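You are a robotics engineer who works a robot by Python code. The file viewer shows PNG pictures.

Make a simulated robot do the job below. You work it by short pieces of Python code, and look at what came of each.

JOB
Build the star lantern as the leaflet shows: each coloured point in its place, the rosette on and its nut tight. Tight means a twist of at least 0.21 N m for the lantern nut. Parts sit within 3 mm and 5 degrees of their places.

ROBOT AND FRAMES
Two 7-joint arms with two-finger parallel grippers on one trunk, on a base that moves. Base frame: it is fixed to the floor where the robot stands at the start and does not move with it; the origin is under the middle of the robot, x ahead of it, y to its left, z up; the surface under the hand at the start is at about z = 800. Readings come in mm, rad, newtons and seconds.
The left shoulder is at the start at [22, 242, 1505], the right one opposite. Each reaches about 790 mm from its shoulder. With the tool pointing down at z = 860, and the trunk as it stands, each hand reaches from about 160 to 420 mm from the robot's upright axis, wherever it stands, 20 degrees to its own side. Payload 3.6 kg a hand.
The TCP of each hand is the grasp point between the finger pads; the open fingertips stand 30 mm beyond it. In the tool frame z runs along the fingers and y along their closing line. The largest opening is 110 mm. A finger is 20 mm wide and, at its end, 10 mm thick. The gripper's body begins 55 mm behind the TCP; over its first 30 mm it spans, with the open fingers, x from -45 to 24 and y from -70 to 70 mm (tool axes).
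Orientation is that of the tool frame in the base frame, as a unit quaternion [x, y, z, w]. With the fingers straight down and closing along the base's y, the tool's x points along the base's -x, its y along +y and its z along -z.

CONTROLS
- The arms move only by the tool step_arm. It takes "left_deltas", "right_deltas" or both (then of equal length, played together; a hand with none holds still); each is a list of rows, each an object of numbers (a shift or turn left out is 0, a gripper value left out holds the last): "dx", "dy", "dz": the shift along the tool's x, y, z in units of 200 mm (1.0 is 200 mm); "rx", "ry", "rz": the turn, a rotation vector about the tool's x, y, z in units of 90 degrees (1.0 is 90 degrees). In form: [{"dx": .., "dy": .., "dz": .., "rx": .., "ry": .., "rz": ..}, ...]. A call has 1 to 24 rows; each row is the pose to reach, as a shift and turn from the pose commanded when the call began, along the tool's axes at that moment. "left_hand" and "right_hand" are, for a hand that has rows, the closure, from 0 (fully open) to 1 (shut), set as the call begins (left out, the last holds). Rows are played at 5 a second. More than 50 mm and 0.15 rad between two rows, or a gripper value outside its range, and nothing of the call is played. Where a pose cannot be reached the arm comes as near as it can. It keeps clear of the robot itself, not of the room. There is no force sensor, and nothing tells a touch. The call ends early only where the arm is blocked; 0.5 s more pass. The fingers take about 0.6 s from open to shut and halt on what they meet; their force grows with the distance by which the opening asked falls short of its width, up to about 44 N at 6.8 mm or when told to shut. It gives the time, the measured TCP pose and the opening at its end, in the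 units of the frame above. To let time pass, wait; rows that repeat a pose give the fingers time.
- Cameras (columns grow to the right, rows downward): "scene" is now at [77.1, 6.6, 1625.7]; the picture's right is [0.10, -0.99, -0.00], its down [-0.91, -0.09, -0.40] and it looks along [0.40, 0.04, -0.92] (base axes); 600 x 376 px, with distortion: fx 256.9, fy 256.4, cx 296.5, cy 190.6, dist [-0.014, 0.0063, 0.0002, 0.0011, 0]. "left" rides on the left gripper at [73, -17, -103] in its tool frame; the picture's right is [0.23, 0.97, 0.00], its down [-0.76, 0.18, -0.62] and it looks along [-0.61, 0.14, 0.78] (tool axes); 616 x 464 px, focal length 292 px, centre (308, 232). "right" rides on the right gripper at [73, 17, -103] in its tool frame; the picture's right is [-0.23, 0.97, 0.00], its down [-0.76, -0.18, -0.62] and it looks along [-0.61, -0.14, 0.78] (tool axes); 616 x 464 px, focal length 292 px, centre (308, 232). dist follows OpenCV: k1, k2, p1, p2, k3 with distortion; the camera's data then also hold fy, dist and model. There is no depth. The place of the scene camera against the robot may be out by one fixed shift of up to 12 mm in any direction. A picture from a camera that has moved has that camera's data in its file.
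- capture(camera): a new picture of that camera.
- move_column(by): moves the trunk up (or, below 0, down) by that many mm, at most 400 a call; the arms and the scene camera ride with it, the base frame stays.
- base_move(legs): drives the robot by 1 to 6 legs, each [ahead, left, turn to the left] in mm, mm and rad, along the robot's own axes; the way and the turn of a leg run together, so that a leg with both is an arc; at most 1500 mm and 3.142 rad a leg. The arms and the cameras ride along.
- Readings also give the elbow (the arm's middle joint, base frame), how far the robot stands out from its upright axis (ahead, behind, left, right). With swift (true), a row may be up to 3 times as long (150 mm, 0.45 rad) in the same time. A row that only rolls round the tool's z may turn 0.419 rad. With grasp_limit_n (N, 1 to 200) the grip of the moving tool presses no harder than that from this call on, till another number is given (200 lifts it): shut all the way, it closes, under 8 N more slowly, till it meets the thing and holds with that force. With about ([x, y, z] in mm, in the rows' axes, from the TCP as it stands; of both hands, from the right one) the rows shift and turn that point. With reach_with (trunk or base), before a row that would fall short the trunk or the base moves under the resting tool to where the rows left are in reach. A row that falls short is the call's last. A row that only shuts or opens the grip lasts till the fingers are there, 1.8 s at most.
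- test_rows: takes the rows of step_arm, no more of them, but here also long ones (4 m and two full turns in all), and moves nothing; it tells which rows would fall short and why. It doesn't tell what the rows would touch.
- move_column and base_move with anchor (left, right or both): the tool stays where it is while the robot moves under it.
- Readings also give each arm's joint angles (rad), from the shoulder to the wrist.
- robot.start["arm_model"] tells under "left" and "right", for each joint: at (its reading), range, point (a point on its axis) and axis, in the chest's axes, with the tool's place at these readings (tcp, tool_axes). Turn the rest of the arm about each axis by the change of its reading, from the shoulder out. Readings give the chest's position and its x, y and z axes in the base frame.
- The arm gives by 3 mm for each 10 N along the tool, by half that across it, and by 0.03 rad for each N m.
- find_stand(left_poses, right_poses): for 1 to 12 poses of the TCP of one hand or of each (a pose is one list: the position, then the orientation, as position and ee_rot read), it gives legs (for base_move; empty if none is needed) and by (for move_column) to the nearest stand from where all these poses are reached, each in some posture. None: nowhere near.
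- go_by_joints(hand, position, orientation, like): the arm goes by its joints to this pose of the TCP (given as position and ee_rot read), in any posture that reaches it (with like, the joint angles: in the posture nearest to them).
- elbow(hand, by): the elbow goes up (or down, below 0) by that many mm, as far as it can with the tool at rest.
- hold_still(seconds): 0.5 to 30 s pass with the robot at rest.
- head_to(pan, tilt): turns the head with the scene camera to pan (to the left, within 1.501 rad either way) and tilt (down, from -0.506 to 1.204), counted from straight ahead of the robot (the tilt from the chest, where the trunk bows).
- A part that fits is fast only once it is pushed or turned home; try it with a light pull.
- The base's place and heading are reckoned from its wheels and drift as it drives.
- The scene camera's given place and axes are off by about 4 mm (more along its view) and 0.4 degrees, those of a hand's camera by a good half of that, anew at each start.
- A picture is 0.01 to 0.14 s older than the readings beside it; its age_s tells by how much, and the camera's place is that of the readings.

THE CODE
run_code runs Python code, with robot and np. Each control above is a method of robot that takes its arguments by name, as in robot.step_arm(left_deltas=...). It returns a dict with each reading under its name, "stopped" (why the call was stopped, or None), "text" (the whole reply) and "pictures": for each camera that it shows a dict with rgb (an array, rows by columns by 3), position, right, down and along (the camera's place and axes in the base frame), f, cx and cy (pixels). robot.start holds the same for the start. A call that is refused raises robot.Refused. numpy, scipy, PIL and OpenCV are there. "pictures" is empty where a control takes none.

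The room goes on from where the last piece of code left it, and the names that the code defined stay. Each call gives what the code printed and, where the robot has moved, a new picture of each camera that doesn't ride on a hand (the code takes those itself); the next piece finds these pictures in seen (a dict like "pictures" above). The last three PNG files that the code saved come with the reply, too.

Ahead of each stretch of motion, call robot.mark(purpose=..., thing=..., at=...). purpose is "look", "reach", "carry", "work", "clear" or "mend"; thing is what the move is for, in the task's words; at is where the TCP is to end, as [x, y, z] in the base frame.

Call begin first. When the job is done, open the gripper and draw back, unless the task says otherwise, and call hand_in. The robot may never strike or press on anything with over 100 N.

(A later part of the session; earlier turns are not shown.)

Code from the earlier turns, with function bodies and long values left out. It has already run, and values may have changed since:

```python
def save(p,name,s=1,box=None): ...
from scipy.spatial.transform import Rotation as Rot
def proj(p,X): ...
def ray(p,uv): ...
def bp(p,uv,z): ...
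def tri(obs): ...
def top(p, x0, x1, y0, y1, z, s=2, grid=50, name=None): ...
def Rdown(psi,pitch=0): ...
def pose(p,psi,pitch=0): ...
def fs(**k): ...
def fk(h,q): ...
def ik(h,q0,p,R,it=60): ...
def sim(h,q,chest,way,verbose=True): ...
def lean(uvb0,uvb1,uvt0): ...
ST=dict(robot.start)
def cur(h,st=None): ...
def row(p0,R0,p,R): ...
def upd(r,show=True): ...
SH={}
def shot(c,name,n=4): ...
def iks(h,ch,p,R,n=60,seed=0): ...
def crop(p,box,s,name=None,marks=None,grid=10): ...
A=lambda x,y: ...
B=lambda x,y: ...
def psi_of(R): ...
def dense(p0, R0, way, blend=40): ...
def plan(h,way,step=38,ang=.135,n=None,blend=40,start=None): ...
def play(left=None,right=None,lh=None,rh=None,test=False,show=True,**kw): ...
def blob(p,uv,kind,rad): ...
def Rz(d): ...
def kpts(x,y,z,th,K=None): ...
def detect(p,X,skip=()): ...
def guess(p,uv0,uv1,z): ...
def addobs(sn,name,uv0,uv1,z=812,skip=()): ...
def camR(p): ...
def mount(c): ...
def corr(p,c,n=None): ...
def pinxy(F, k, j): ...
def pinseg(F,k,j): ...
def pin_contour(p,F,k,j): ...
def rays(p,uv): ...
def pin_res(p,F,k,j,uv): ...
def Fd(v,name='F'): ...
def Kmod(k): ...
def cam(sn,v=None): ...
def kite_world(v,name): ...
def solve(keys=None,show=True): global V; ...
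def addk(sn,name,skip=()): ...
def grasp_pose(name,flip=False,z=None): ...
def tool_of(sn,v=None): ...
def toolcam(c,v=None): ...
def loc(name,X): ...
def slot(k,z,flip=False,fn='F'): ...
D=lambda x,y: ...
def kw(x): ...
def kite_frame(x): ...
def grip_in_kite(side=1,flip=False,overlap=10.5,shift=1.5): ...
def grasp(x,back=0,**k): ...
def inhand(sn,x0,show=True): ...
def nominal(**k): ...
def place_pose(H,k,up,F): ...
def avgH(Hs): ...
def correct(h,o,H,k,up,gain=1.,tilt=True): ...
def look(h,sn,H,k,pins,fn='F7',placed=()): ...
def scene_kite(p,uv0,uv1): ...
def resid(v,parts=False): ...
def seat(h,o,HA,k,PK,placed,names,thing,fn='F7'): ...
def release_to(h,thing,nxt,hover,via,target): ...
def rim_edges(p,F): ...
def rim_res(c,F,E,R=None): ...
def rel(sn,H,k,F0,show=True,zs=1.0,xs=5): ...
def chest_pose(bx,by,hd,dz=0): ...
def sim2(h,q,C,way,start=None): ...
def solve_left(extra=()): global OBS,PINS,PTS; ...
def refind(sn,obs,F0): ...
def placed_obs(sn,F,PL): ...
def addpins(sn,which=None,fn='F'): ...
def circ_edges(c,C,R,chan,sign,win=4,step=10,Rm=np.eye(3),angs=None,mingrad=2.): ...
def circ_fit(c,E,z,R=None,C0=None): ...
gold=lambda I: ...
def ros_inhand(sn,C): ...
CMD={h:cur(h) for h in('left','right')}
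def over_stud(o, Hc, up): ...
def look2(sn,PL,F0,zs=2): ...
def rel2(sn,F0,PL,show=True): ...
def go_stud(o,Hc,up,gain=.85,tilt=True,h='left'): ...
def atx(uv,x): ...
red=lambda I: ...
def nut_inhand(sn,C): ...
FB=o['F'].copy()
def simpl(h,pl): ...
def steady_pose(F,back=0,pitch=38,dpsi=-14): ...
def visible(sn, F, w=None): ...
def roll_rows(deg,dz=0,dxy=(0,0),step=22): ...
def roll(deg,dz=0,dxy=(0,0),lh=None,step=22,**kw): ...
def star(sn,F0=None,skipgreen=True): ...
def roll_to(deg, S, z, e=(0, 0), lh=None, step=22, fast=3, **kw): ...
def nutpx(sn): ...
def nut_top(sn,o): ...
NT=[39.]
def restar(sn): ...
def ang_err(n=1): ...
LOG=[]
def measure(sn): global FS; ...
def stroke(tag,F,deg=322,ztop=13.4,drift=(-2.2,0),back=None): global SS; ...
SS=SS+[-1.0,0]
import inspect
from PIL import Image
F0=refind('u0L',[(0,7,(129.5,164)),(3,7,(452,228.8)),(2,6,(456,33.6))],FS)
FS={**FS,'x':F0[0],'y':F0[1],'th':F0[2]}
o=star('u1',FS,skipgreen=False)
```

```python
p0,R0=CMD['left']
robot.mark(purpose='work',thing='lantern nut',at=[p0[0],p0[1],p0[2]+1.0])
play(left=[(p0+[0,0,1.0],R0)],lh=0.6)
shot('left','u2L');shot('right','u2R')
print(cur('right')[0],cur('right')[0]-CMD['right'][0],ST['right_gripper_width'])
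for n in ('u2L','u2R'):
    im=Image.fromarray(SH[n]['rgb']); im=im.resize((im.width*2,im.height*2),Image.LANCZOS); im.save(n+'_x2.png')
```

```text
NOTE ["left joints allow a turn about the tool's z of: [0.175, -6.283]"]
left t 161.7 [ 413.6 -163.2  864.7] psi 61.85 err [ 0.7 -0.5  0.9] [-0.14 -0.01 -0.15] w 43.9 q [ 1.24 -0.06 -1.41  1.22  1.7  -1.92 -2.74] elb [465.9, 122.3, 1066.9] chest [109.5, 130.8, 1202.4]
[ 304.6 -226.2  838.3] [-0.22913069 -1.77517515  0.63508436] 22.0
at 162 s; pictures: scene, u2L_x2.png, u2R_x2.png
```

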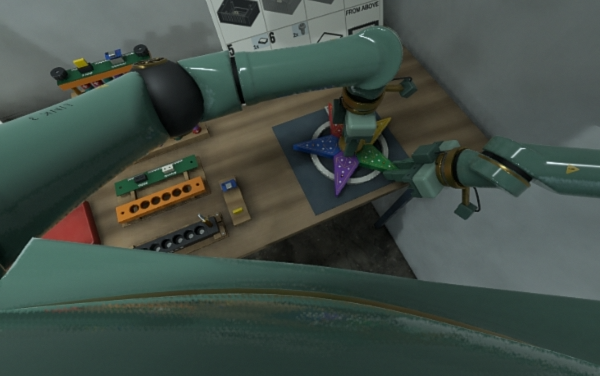

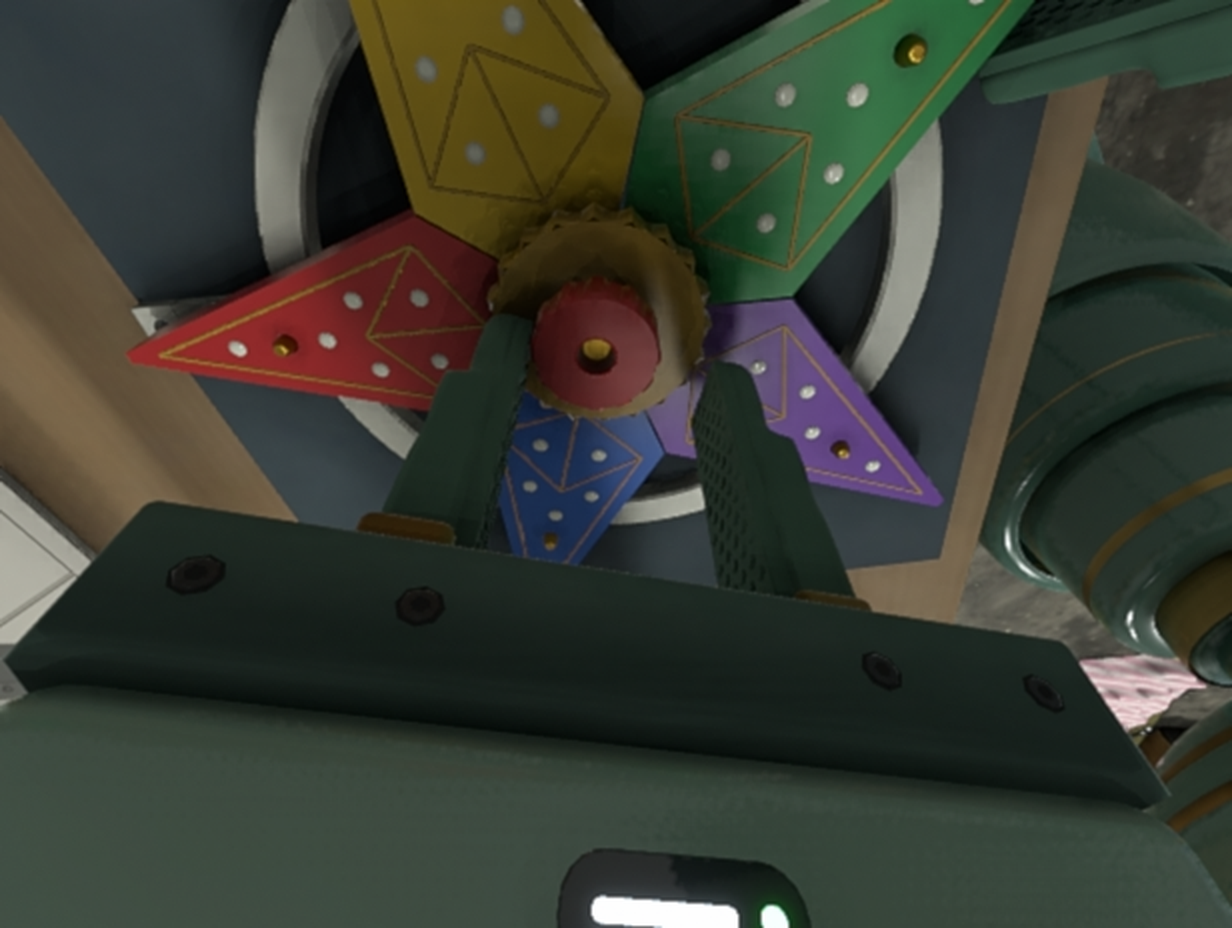

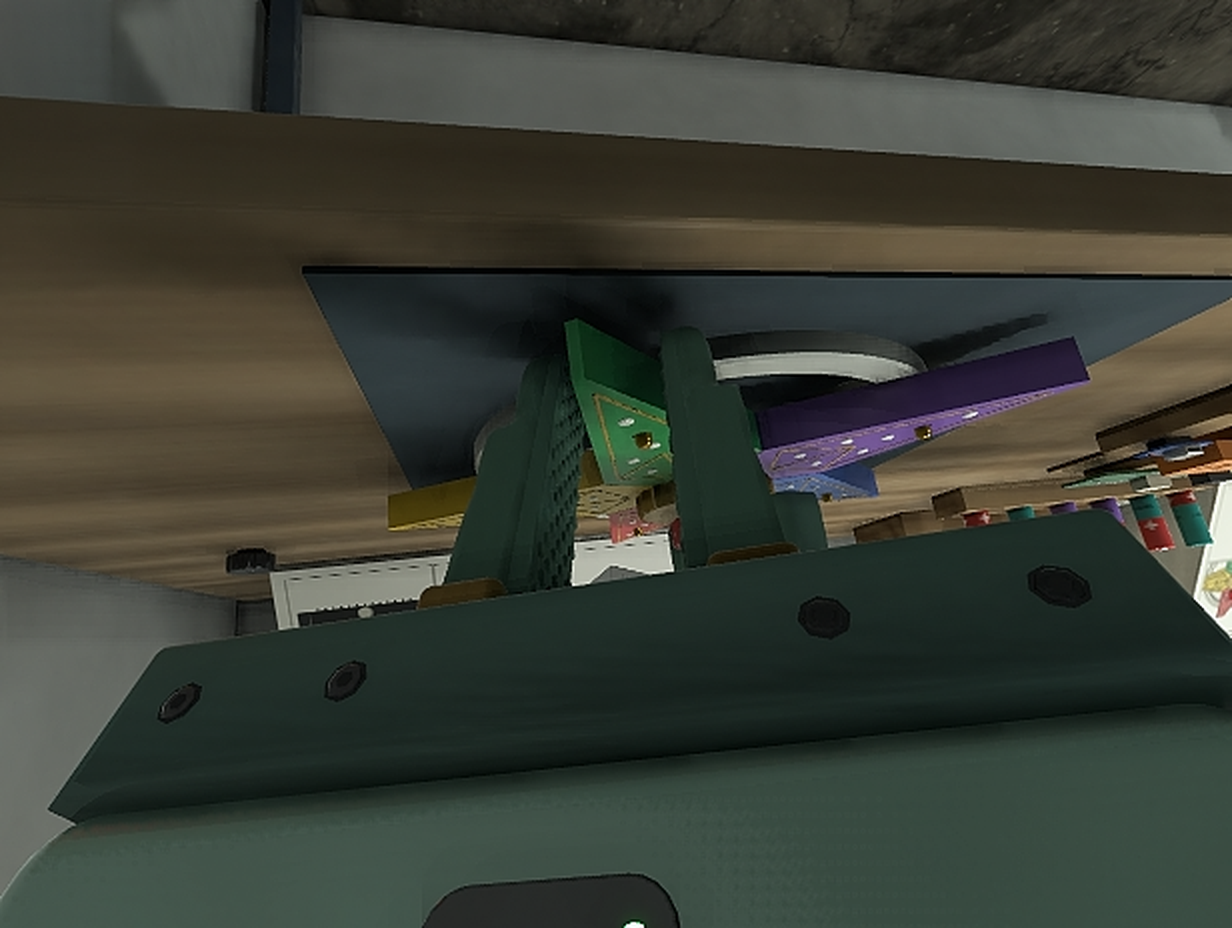

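```python
F0=refind('u2L',[(0,7,(118.5,174)),(3,7,(436,232.8)),(2,6,(428.5,47))],FS)
FS={**FS,'x':F0[0],'y':F0[1],'th':F0[2]}
NT[0]=36.7
o=star('u3',FS,skipgreen=False)
h=nut_top('u3',o)
print(SH['u3']['placed'])
crop(SH['u3'],(235,95,365,225),7,'u3n.png')
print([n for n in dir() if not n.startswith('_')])
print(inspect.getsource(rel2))
```

```text
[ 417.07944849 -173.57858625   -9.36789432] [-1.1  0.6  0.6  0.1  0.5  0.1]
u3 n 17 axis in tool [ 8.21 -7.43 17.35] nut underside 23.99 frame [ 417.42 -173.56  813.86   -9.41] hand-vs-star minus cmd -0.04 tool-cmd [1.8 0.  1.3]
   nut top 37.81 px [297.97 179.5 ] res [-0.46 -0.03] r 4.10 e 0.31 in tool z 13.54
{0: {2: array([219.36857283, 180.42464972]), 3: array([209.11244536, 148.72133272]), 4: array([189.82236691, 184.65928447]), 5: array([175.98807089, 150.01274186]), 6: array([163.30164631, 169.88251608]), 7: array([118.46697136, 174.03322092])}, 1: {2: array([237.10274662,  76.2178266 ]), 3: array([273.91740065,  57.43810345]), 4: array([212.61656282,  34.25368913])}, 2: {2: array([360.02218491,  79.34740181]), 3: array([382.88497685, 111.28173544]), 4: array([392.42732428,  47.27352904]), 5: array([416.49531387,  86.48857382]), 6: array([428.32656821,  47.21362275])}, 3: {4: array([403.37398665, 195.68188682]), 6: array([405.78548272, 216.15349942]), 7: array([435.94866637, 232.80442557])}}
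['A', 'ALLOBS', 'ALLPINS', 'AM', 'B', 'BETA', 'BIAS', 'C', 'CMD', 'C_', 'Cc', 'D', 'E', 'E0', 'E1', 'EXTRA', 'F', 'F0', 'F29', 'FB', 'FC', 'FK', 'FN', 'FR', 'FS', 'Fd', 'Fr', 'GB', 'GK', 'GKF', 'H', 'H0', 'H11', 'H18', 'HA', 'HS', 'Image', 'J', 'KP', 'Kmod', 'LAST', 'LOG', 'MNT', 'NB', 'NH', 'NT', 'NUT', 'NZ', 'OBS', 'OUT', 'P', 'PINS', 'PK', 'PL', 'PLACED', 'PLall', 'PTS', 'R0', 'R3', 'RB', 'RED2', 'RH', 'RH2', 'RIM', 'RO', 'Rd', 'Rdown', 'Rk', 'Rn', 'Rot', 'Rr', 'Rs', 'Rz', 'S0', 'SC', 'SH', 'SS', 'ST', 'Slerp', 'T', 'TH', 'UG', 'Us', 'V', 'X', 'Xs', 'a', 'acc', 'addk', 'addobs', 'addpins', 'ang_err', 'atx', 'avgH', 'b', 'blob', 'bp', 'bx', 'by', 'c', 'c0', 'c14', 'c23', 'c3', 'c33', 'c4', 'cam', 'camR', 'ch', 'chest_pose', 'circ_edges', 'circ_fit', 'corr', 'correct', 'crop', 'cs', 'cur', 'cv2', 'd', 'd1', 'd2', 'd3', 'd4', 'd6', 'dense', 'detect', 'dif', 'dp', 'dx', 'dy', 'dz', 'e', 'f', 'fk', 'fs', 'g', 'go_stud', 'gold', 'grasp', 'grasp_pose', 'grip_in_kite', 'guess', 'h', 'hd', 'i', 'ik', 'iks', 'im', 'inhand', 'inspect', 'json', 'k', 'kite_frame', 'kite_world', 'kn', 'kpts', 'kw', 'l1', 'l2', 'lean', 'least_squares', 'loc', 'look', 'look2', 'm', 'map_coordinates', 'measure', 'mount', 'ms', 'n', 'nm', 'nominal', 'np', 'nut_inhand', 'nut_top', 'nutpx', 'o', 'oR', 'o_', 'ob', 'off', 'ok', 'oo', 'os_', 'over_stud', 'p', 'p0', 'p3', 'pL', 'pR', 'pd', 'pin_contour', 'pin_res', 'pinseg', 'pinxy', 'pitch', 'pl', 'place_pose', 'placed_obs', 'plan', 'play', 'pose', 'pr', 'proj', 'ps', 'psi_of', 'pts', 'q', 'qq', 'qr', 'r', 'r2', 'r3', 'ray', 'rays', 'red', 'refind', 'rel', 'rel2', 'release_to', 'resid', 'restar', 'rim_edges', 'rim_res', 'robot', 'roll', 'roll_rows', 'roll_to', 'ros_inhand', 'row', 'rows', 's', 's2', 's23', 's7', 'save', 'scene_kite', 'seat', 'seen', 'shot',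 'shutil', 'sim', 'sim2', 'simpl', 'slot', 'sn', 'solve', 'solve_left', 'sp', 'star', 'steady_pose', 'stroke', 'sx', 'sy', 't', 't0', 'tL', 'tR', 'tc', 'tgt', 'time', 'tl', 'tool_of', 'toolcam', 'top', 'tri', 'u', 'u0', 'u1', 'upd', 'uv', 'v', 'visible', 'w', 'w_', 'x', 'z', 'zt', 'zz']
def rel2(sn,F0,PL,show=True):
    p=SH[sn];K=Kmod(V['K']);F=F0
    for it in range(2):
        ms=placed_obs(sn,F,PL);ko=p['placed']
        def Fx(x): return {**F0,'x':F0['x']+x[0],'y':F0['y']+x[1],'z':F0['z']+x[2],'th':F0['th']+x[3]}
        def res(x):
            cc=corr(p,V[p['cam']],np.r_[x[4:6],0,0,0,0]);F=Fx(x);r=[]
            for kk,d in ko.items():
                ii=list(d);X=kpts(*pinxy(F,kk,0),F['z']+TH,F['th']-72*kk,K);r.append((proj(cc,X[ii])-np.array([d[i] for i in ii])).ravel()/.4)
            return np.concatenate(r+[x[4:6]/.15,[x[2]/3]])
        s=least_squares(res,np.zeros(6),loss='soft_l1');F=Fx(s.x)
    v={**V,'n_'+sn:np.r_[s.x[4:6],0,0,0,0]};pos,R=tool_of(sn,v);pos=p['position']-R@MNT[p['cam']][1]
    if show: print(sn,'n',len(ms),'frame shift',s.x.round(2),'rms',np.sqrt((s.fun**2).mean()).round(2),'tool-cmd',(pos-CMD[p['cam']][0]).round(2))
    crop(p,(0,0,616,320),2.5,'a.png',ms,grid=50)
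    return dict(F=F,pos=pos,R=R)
at 162 s; pictures: a.png, u3n.png
```

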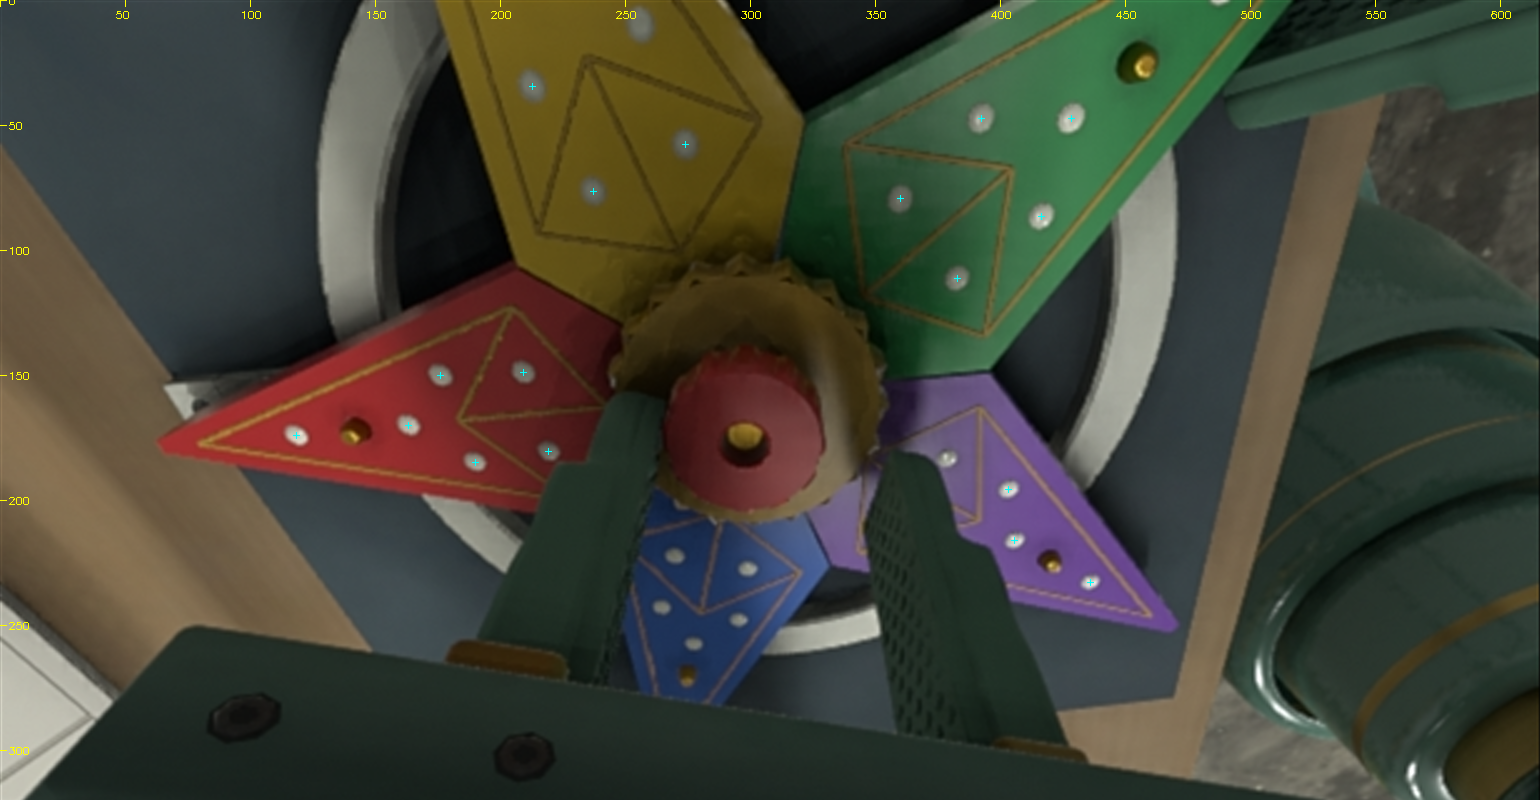

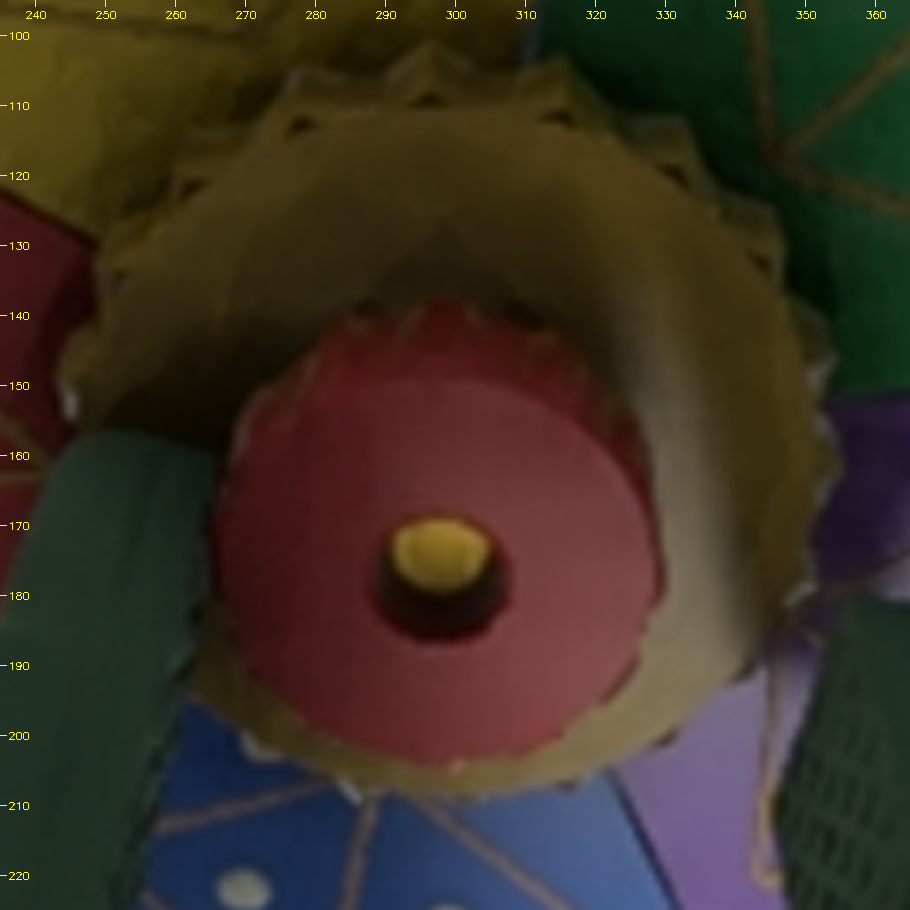

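```python
FS={**FS,'x':o['F']['x'],'y':o['F']['y'],'th':o['F']['th']}
p0,R0=CMD['left']
d=o['R']@np.r_[o['A'][:2]-[-.3,-.3],0]
SS=p0[:2]+d[:2]+np.array([.5,-.3]);print(SS)
robot.mark(purpose='work',thing='lantern nut',at=[*SS,p0[2]-.3])
roll_to(-90,SS,p0[2]-.3,step=7.5 if False else 20,fast=3)
NT[0]=36.6
o=star('v0',FS,skipgreen=False);h=nut_top('v0',o)
crop(SH['v0'],(245,115,375,245),7,'v0n.png')
```

```text
[ 415.70216476 -173.89505385]
Traceback (most recent call last):
  File "code84", line 6, in <module>
    roll_to(-90,SS,p0[2]-.3,step=7.5 if False else 20,fast=3)
    ~~~~~~~^^^^^^^^^^^^^^^^^^^^^^^^^^^^^^^^^^^^^^^^^^^^^^^^^^
  File "code74", line 12, in roll_to
    r=upd(robot.step_arm(**a,**kw),False);CMD['left']=(p,R)
          ~~~~~~~~~~~~~~^^^^^^^^^^
Refused: row 1 steps farther than a row can; nothing moved
at 162 s; pictures: scene
```

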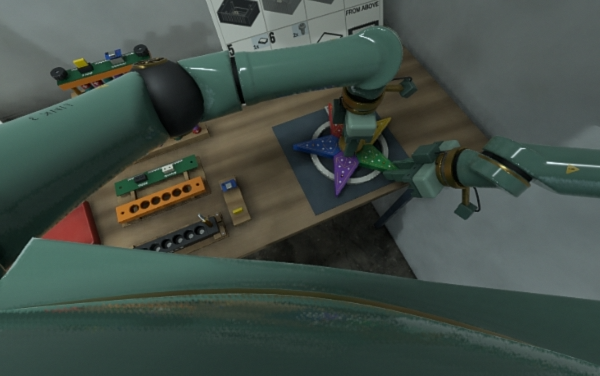

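```python
p0,R0=CMD['left'];pe=np.r_[SS,p0[2]-.3]
way=[(p0+(pe-p0)*f,R0@Rz(-a)) for f,a in ((.3,4),(.75,12),(1,20),(1,36),(1,58),(1,79),(1,90))]
robot.mark(purpose='work',thing='lantern nut',at=[float(x) for x in pe])
play(left=way)
NT[0]=36.6
o=star('v0',FS,skipgreen=False);h=nut_top('v0',o)
crop(SH['v0'],(245,115,375,245),7,'v0n.png')
```

```text
NOTE ["left joints allow a turn about the tool's z of: [1.745, -4.712]"]
left t 163.6 [ 415.7 -174.3  864.3] psi 152.46 err [-0.  -0.4  0.8] [-0.19  0.21  0.46] w 43.9 q [ 1.3  -0.09 -1.48  1.14  1.73 -1.82 -1.23] elb [461.0, 111.2, 1081.4] chest [108.3, 131.1, 1204.0]
v0 n 16 axis in tool [-2.94 -0.32 16.78] nut underside 23.47 frame [ 415.17 -173.73  814.58   -9.51] hand-vs-star minus cmd 0.47 tool-cmd [ 2.  -1.4  1.8]
   nut top 36.70 px [307.33 202.06] res [-0.07  0.  ] r 4.26 e 0.05 in tool z 14.08
at 164 s; pictures: scene, a.png, v0n.png
```

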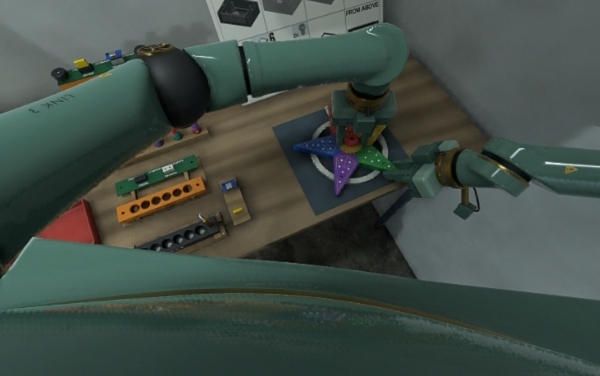

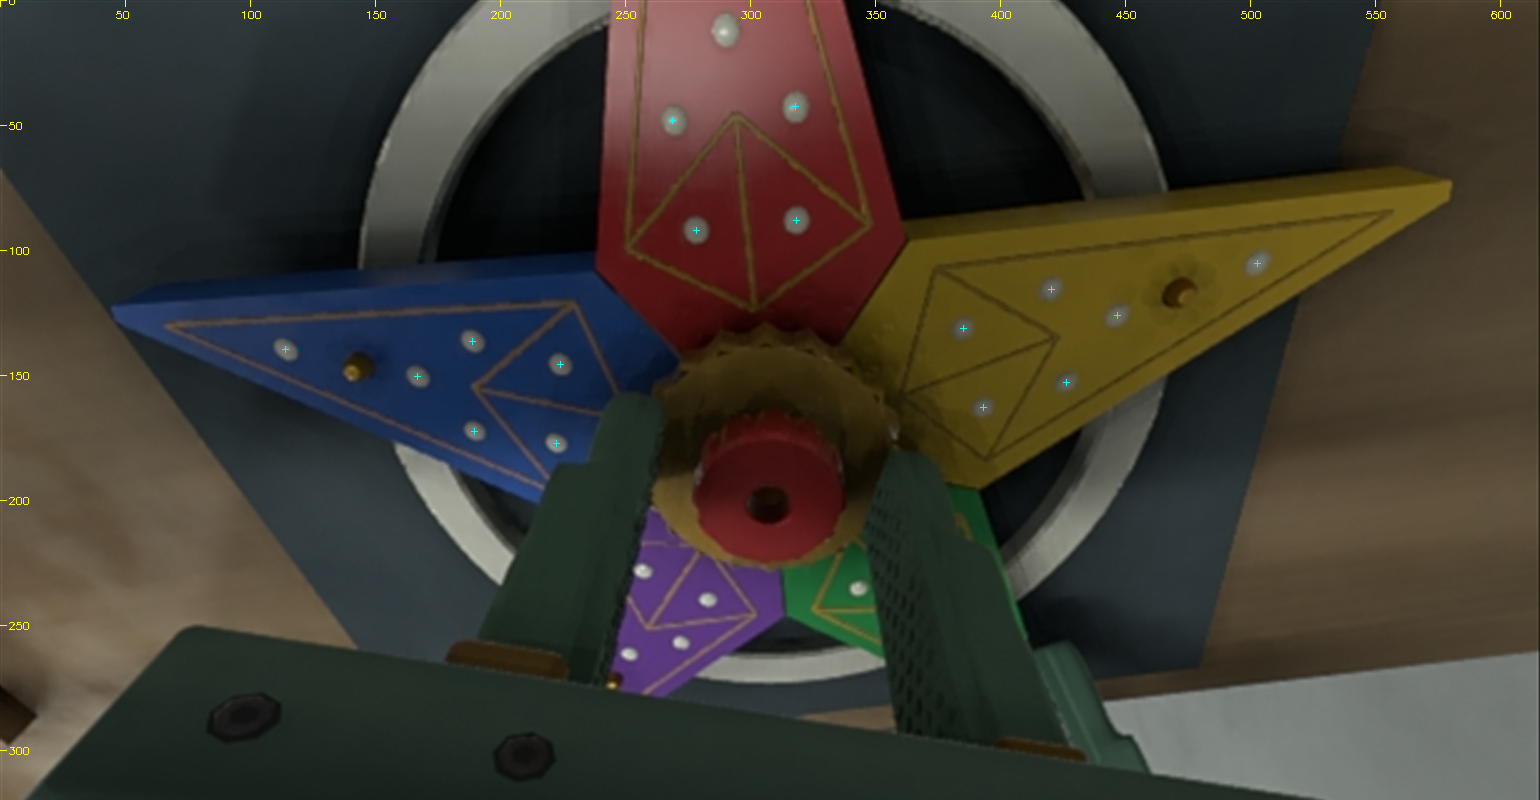

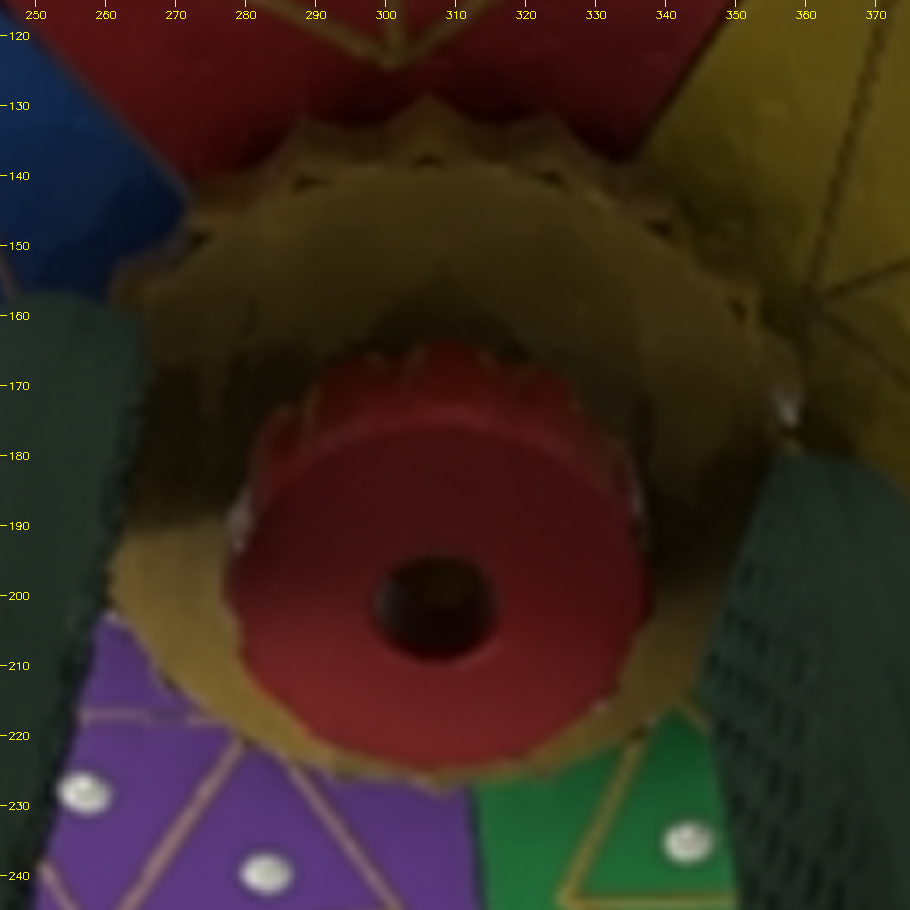

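```python
FS={**FS,'x':o['F']['x'],'y':o['F']['y']}
p0,R0=CMD['left']
d=o['R']@np.r_[(o['A'][:2]-[-.3,-.3])*.8,0]
SS=p0[:2]+d[:2];pe=np.r_[SS,p0[2]-.6]
shot('right','v0R',n=8)
robot.mark(purpose='work',thing='lantern nut',at=[float(x) for x in pe])
play(left=[(pe,R0)],lh=1,grasp_limit_n=24)
o1=measure('v1');shot('right','v1R',n=8);shot('left','v1L',n=8);print('right',cur('right')[0],ST['right_gripper_width'])
play(left=[(pe,R0@Rz(a)) for a in (3,7.5,11.5,14)],grasp_limit_n=24)
o2=measure('v2');shot('right','v2R',n=8);shot('left','v2L',n=8);print('right',cur('right')[0],ST['right_gripper_width'])
a=crop(SH['v1L'],(255,125,365,235),7);b=crop(SH['v2L'],(255,125,365,235),7);Image.fromarray(np.hstack([a,b])).save('v12.png')
a=crop(SH['v1R'],(130,110,430,300),2.6,grid=50);b=crop(SH['v2R'],(130,110,430,300),2.6,grid=50);Image.fromarray(np.hstack([a,b])).save('v12R.png')
```

```text
NOTE ["left joints allow a turn about the tool's z of: [1.745, -4.712]"]
left t 164.6 [ 413.8 -173.4  863.6] psi 152.12 err [-0.  -0.5  0.7] [0.03 0.15 0.12] w 29.0 q [ 1.3  -0.09 -1.48  1.14  1.73 -1.83 -1.22] elb [458.3, 115.1, 1080.4] chest [108.5, 131.1, 1204.0]
v1 n 16 axis in tool [-0.31 -0.61 16.24] nut underside 22.94 frame [ 414.61 -172.25  813.58   -9.47] hand-vs-star minus cmd 0.20 tool-cmd [0.8 0.  0.9]
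   nut top 36.93 px [307.98 198.28] res [-0.06  0.  ] r 4.18 e 0.19 in tool z 13.31
   angle err (reading, camera) [0.12 0.13]
right [ 304.9 -226.1  838.3] 21.9
NOTE ["left joints allow a turn about the tool's z of: [1.571, -4.538]"]
left t 166.5 [ 413.  -173.3  862.8] psi 138.27 err [-0.8 -0.4 -0.1] [0.05 0.16 0.27] w 28.9 q [ 1.29 -0.09 -1.47  1.14  1.72 -1.84 -1.46] elb [460.4, 112.1, 1080.2] chest [108.5, 131.3, 1204.1]
v2 n 16 axis in tool [ 1.54 -0.59 16.1 ] nut underside 22.81 frame [ 415.41 -174.07  814.65  -10.49] hand-vs-star minus cmd 1.29 tool-cmd [ 0.1 -0.6  1.8]
   nut top 36.71 px [308.94 194.94] res [-0.11  0.  ] r 4.33 e 0.16 in tool z 13.39
   angle err (reading, camera) [0.27 0.21]
right [ 305.1 -226.   838.1] 28.8
at 167 s; pictures: scene, a.png, v12.png, v12R.png
```

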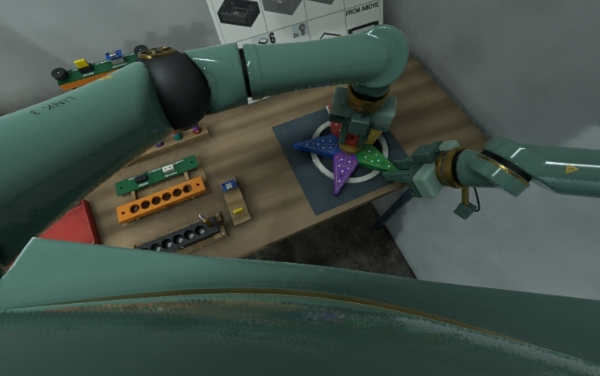

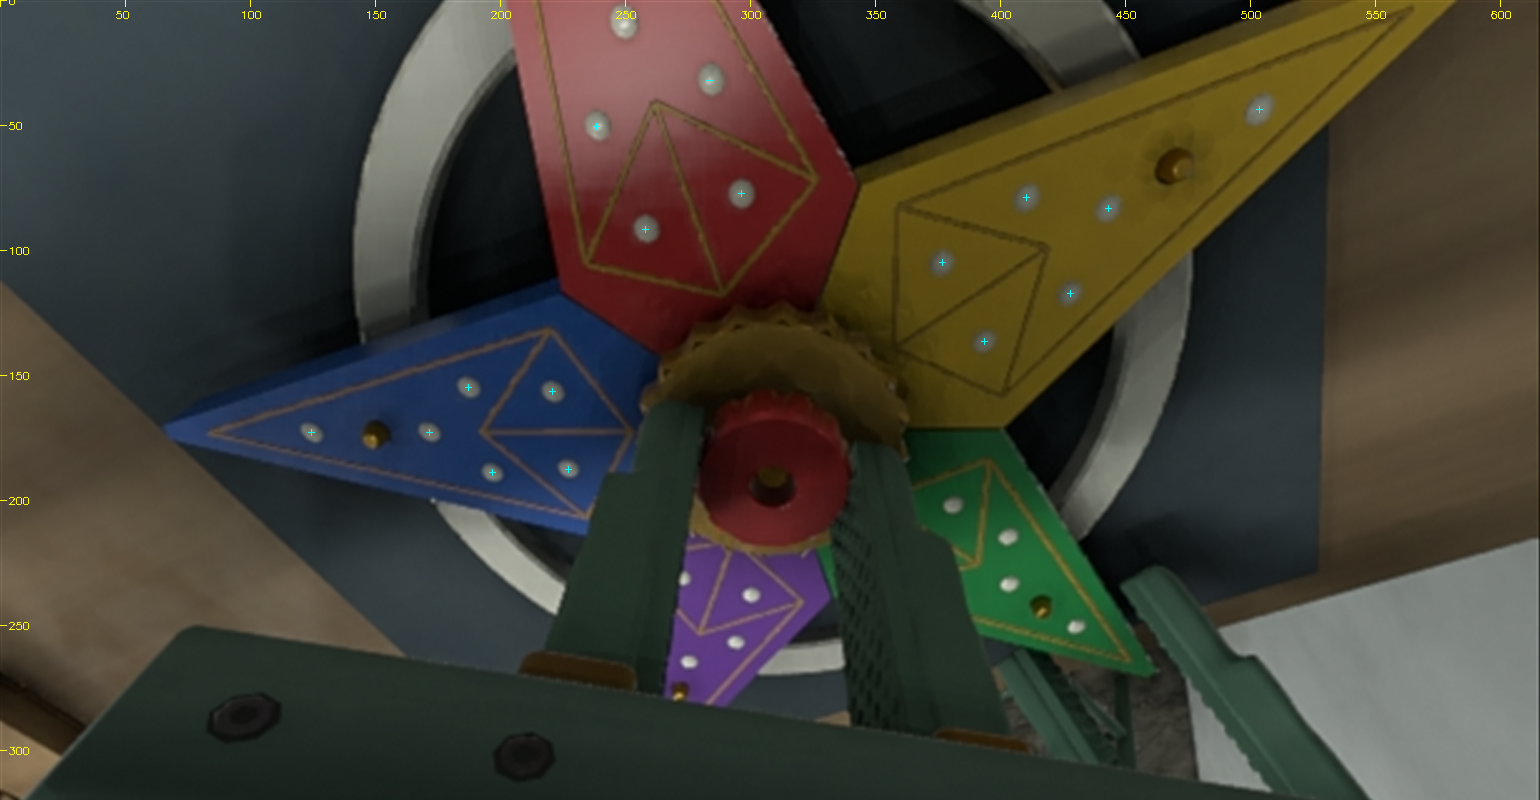

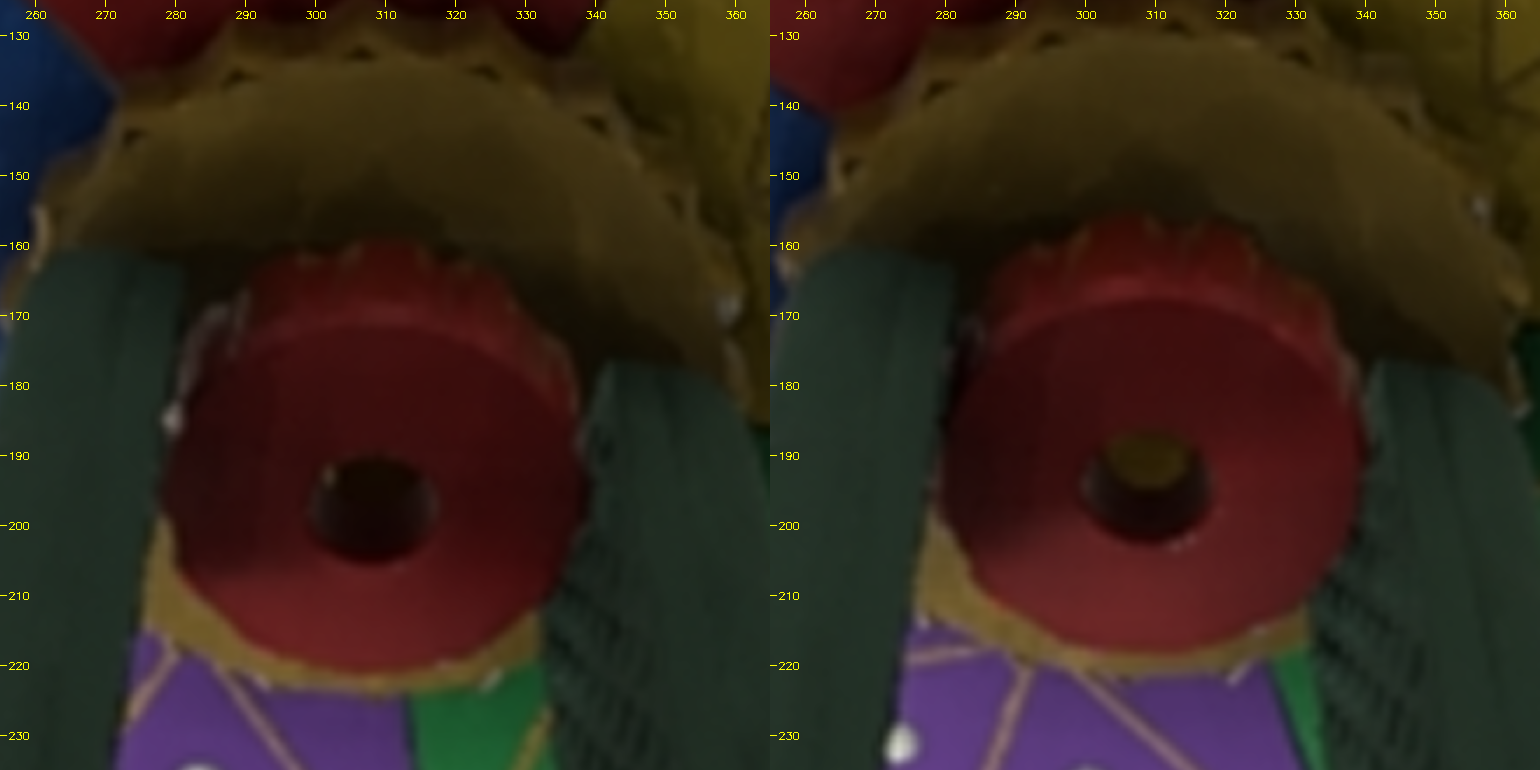

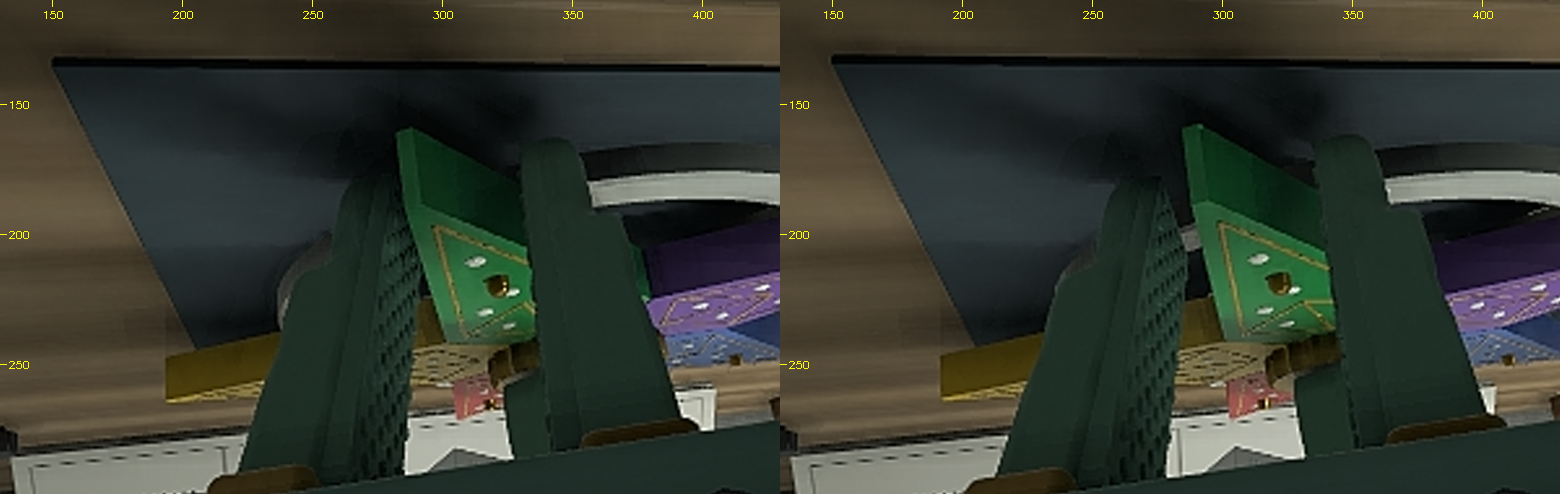

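```python
r=robot.capture(camera='right');print(r['text'])
shot('right','v3R',n=8);shot('left','v3L',n=8);print(ST['right_gripper_width'],cur('right')[0],cur('left')[0],psi_of(cur('left')[1]),ST['t'])
a=crop(SH['v1R'],(240,140,380,260),5.5,grid=20);b=crop(SH['v3R'],(240,140,380,260),5.5,grid=20);Image.fromarray(np.hstack([a,b])).save('v13R.png')
crop(SH['v3L'],(370,200,520,320),8,'v3Lc.png')
for n in ('v0R','v1R','v2R','v3R'):
    p=SH[n];print(n,p['tcp'],np.degrees(Rot.from_matrix(p['R']@CMD['right'][1].T).as_rotvec()).round(2),p['w'])
```

```text
taken
28.8 [ 305.1 -226.   838.1] [ 413.  -173.3  862.8] 138.27059202735754 166.5
v0R [ 304.9 -226.1  838.3] [-0.07 -0.33  0.17] 21.9
v1R [ 304.9 -226.1  838.3] [-0.07 -0.33  0.17] 21.9
v2R [ 305.1 -226.   838.1] [-0.06 -0.11  0.43] 28.8
v3R [ 305.1 -226.   838.1] [-0.06 -0.11  0.43] 28.8
at 167 s; pictures: v13R.png, v3Lc.png
```

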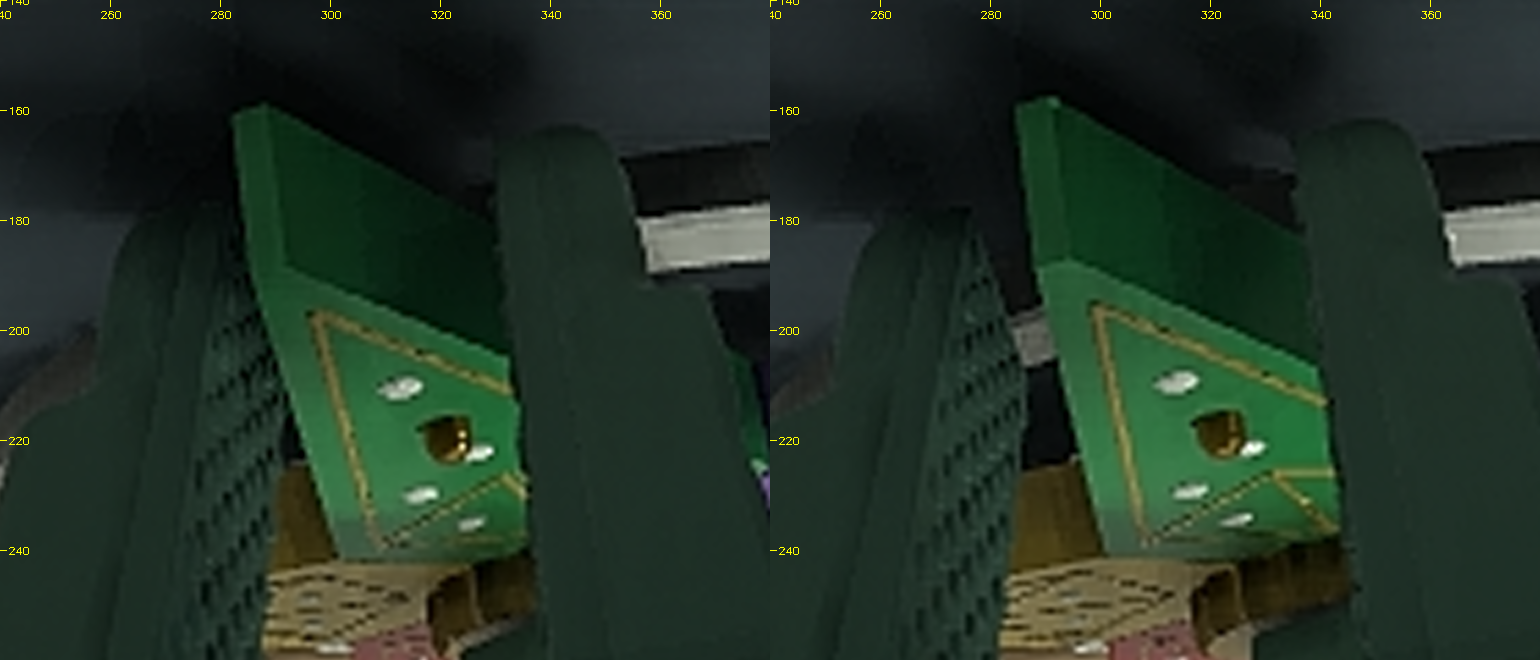

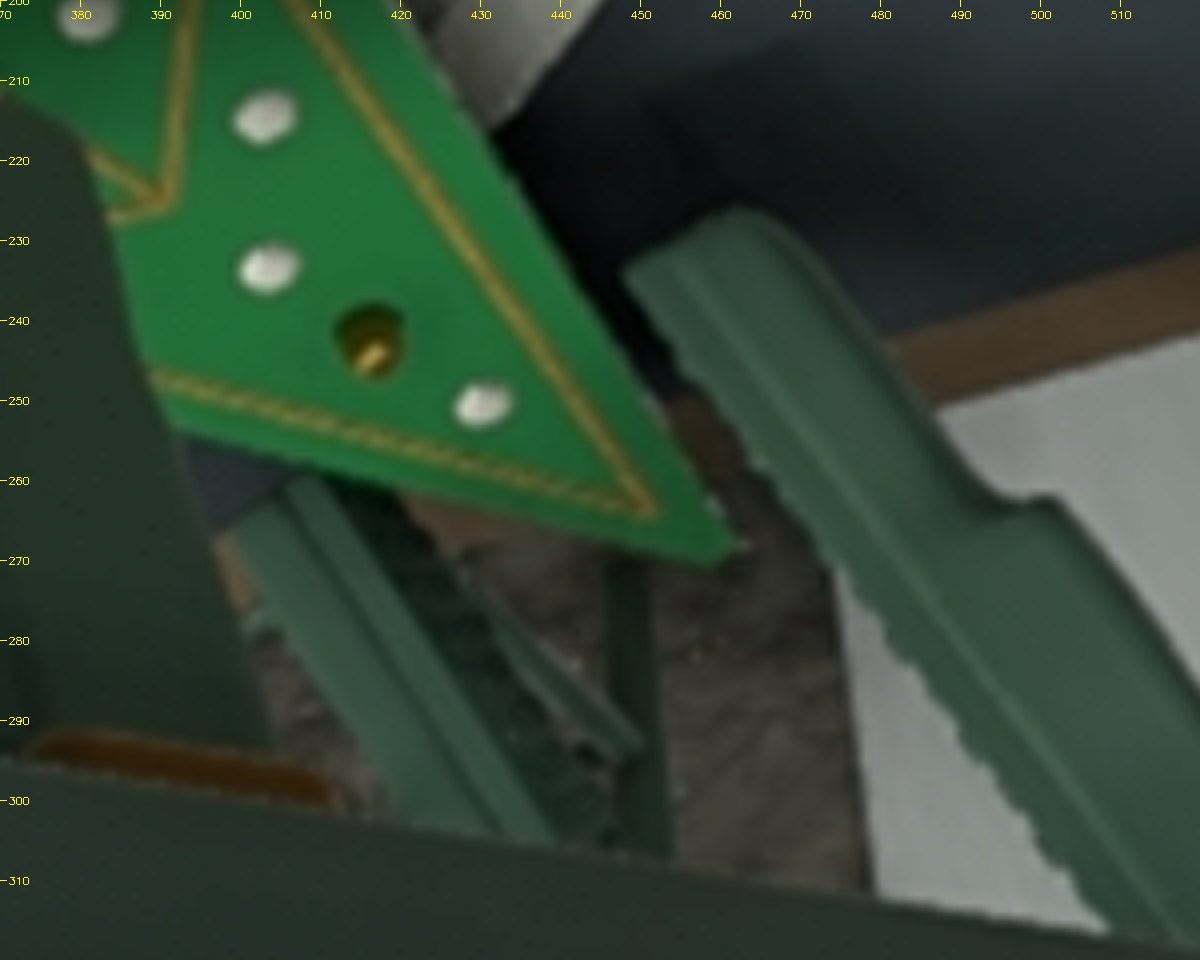

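```python
p0,R0=CMD['left']
robot.mark(purpose='work',thing='lantern nut',at=[float(x) for x in p0])
r=play(left=[(p0,R0@Rz(a)) for a in (.5,1.5,3,5.5,8,9)],right=[CMD['right']],rh=0.8,grasp_limit_n=24)
shot('right','w1Ra',n=1);shot('left','w1La',n=1)
print(ST['t'],SH['w1Ra']['tcp'],SH['w1Ra']['w'],psi_of(SH['w1La']['R']))
shot('right','w1R',n=8);shot('left','w1L',n=8)
print(ST['t'],SH['w1R']['tcp'],SH['w1R']['w'],psi_of(SH['w1L']['R']))
o3=measure('w1')
a=crop(SH['v2L'],(255,125,365,235),7);b=crop(SH['w1L'],(255,125,365,235),7);Image.fromarray(np.hstack([a,b])).save('w12.png')
a=crop(SH['v2R'],(130,110,430,300),2.6,grid=50);b=crop(SH['w1R'],(130,110,430,300),2.6,grid=50);Image.fromarray(np.hstack([a,b])).save('w12R.png')
```

```text
NOTE ["left joints allow a turn about the tool's z of: [1.396, -4.712]", "right joints allow a turn about the tool's z of: [6.283, -0.698]"]
left t 168.4 [ 414.4 -173.6  863.8] psi 129.59 err [ 0.6 -0.7  0.9] [0.27 0.07 0.59] w 28.4 q [ 1.28 -0.1  -1.46  1.14  1.72 -1.85 -1.61] elb [459.4, 110.1, 1080.6] chest [108.3, 131.1, 1204.1]
right t 168.4 [ 304.2 -225.9  838.6] psi 18.02 err [-0.6 -1.5  0.9] [ 0.1  -0.19  0.35] w 22.5 q [ 1.42  1.04 -2.01  2.11 -2.64  0.59 -2.69] elb [-18.9, -387.6, 1141.0] chest [108.3, 131.1, 1204.1]
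168.4 [ 304.2 -225.9  838.6] 22.5 129.5856305616669
168.4 [ 304.2 -225.9  838.6] 22.5 129.5856305616669
w1 n 15 axis in tool [ 1.33 -0.54 16.18] nut underside 22.88 frame [ 416.88 -174.11  813.38  -10.98] hand-vs-star minus cmd 2.23 tool-cmd [ 1.8 -0.6  0.6]
   nut top 36.86 px [308.8  195.42] res [ 0.02 -0.  ] r 4.31 e 0.12 in tool z 13.31
   angle err (reading, camera) [0.59 0.65]
at 168 s; pictures: scene, a.png, w12.png, w12R.png
```

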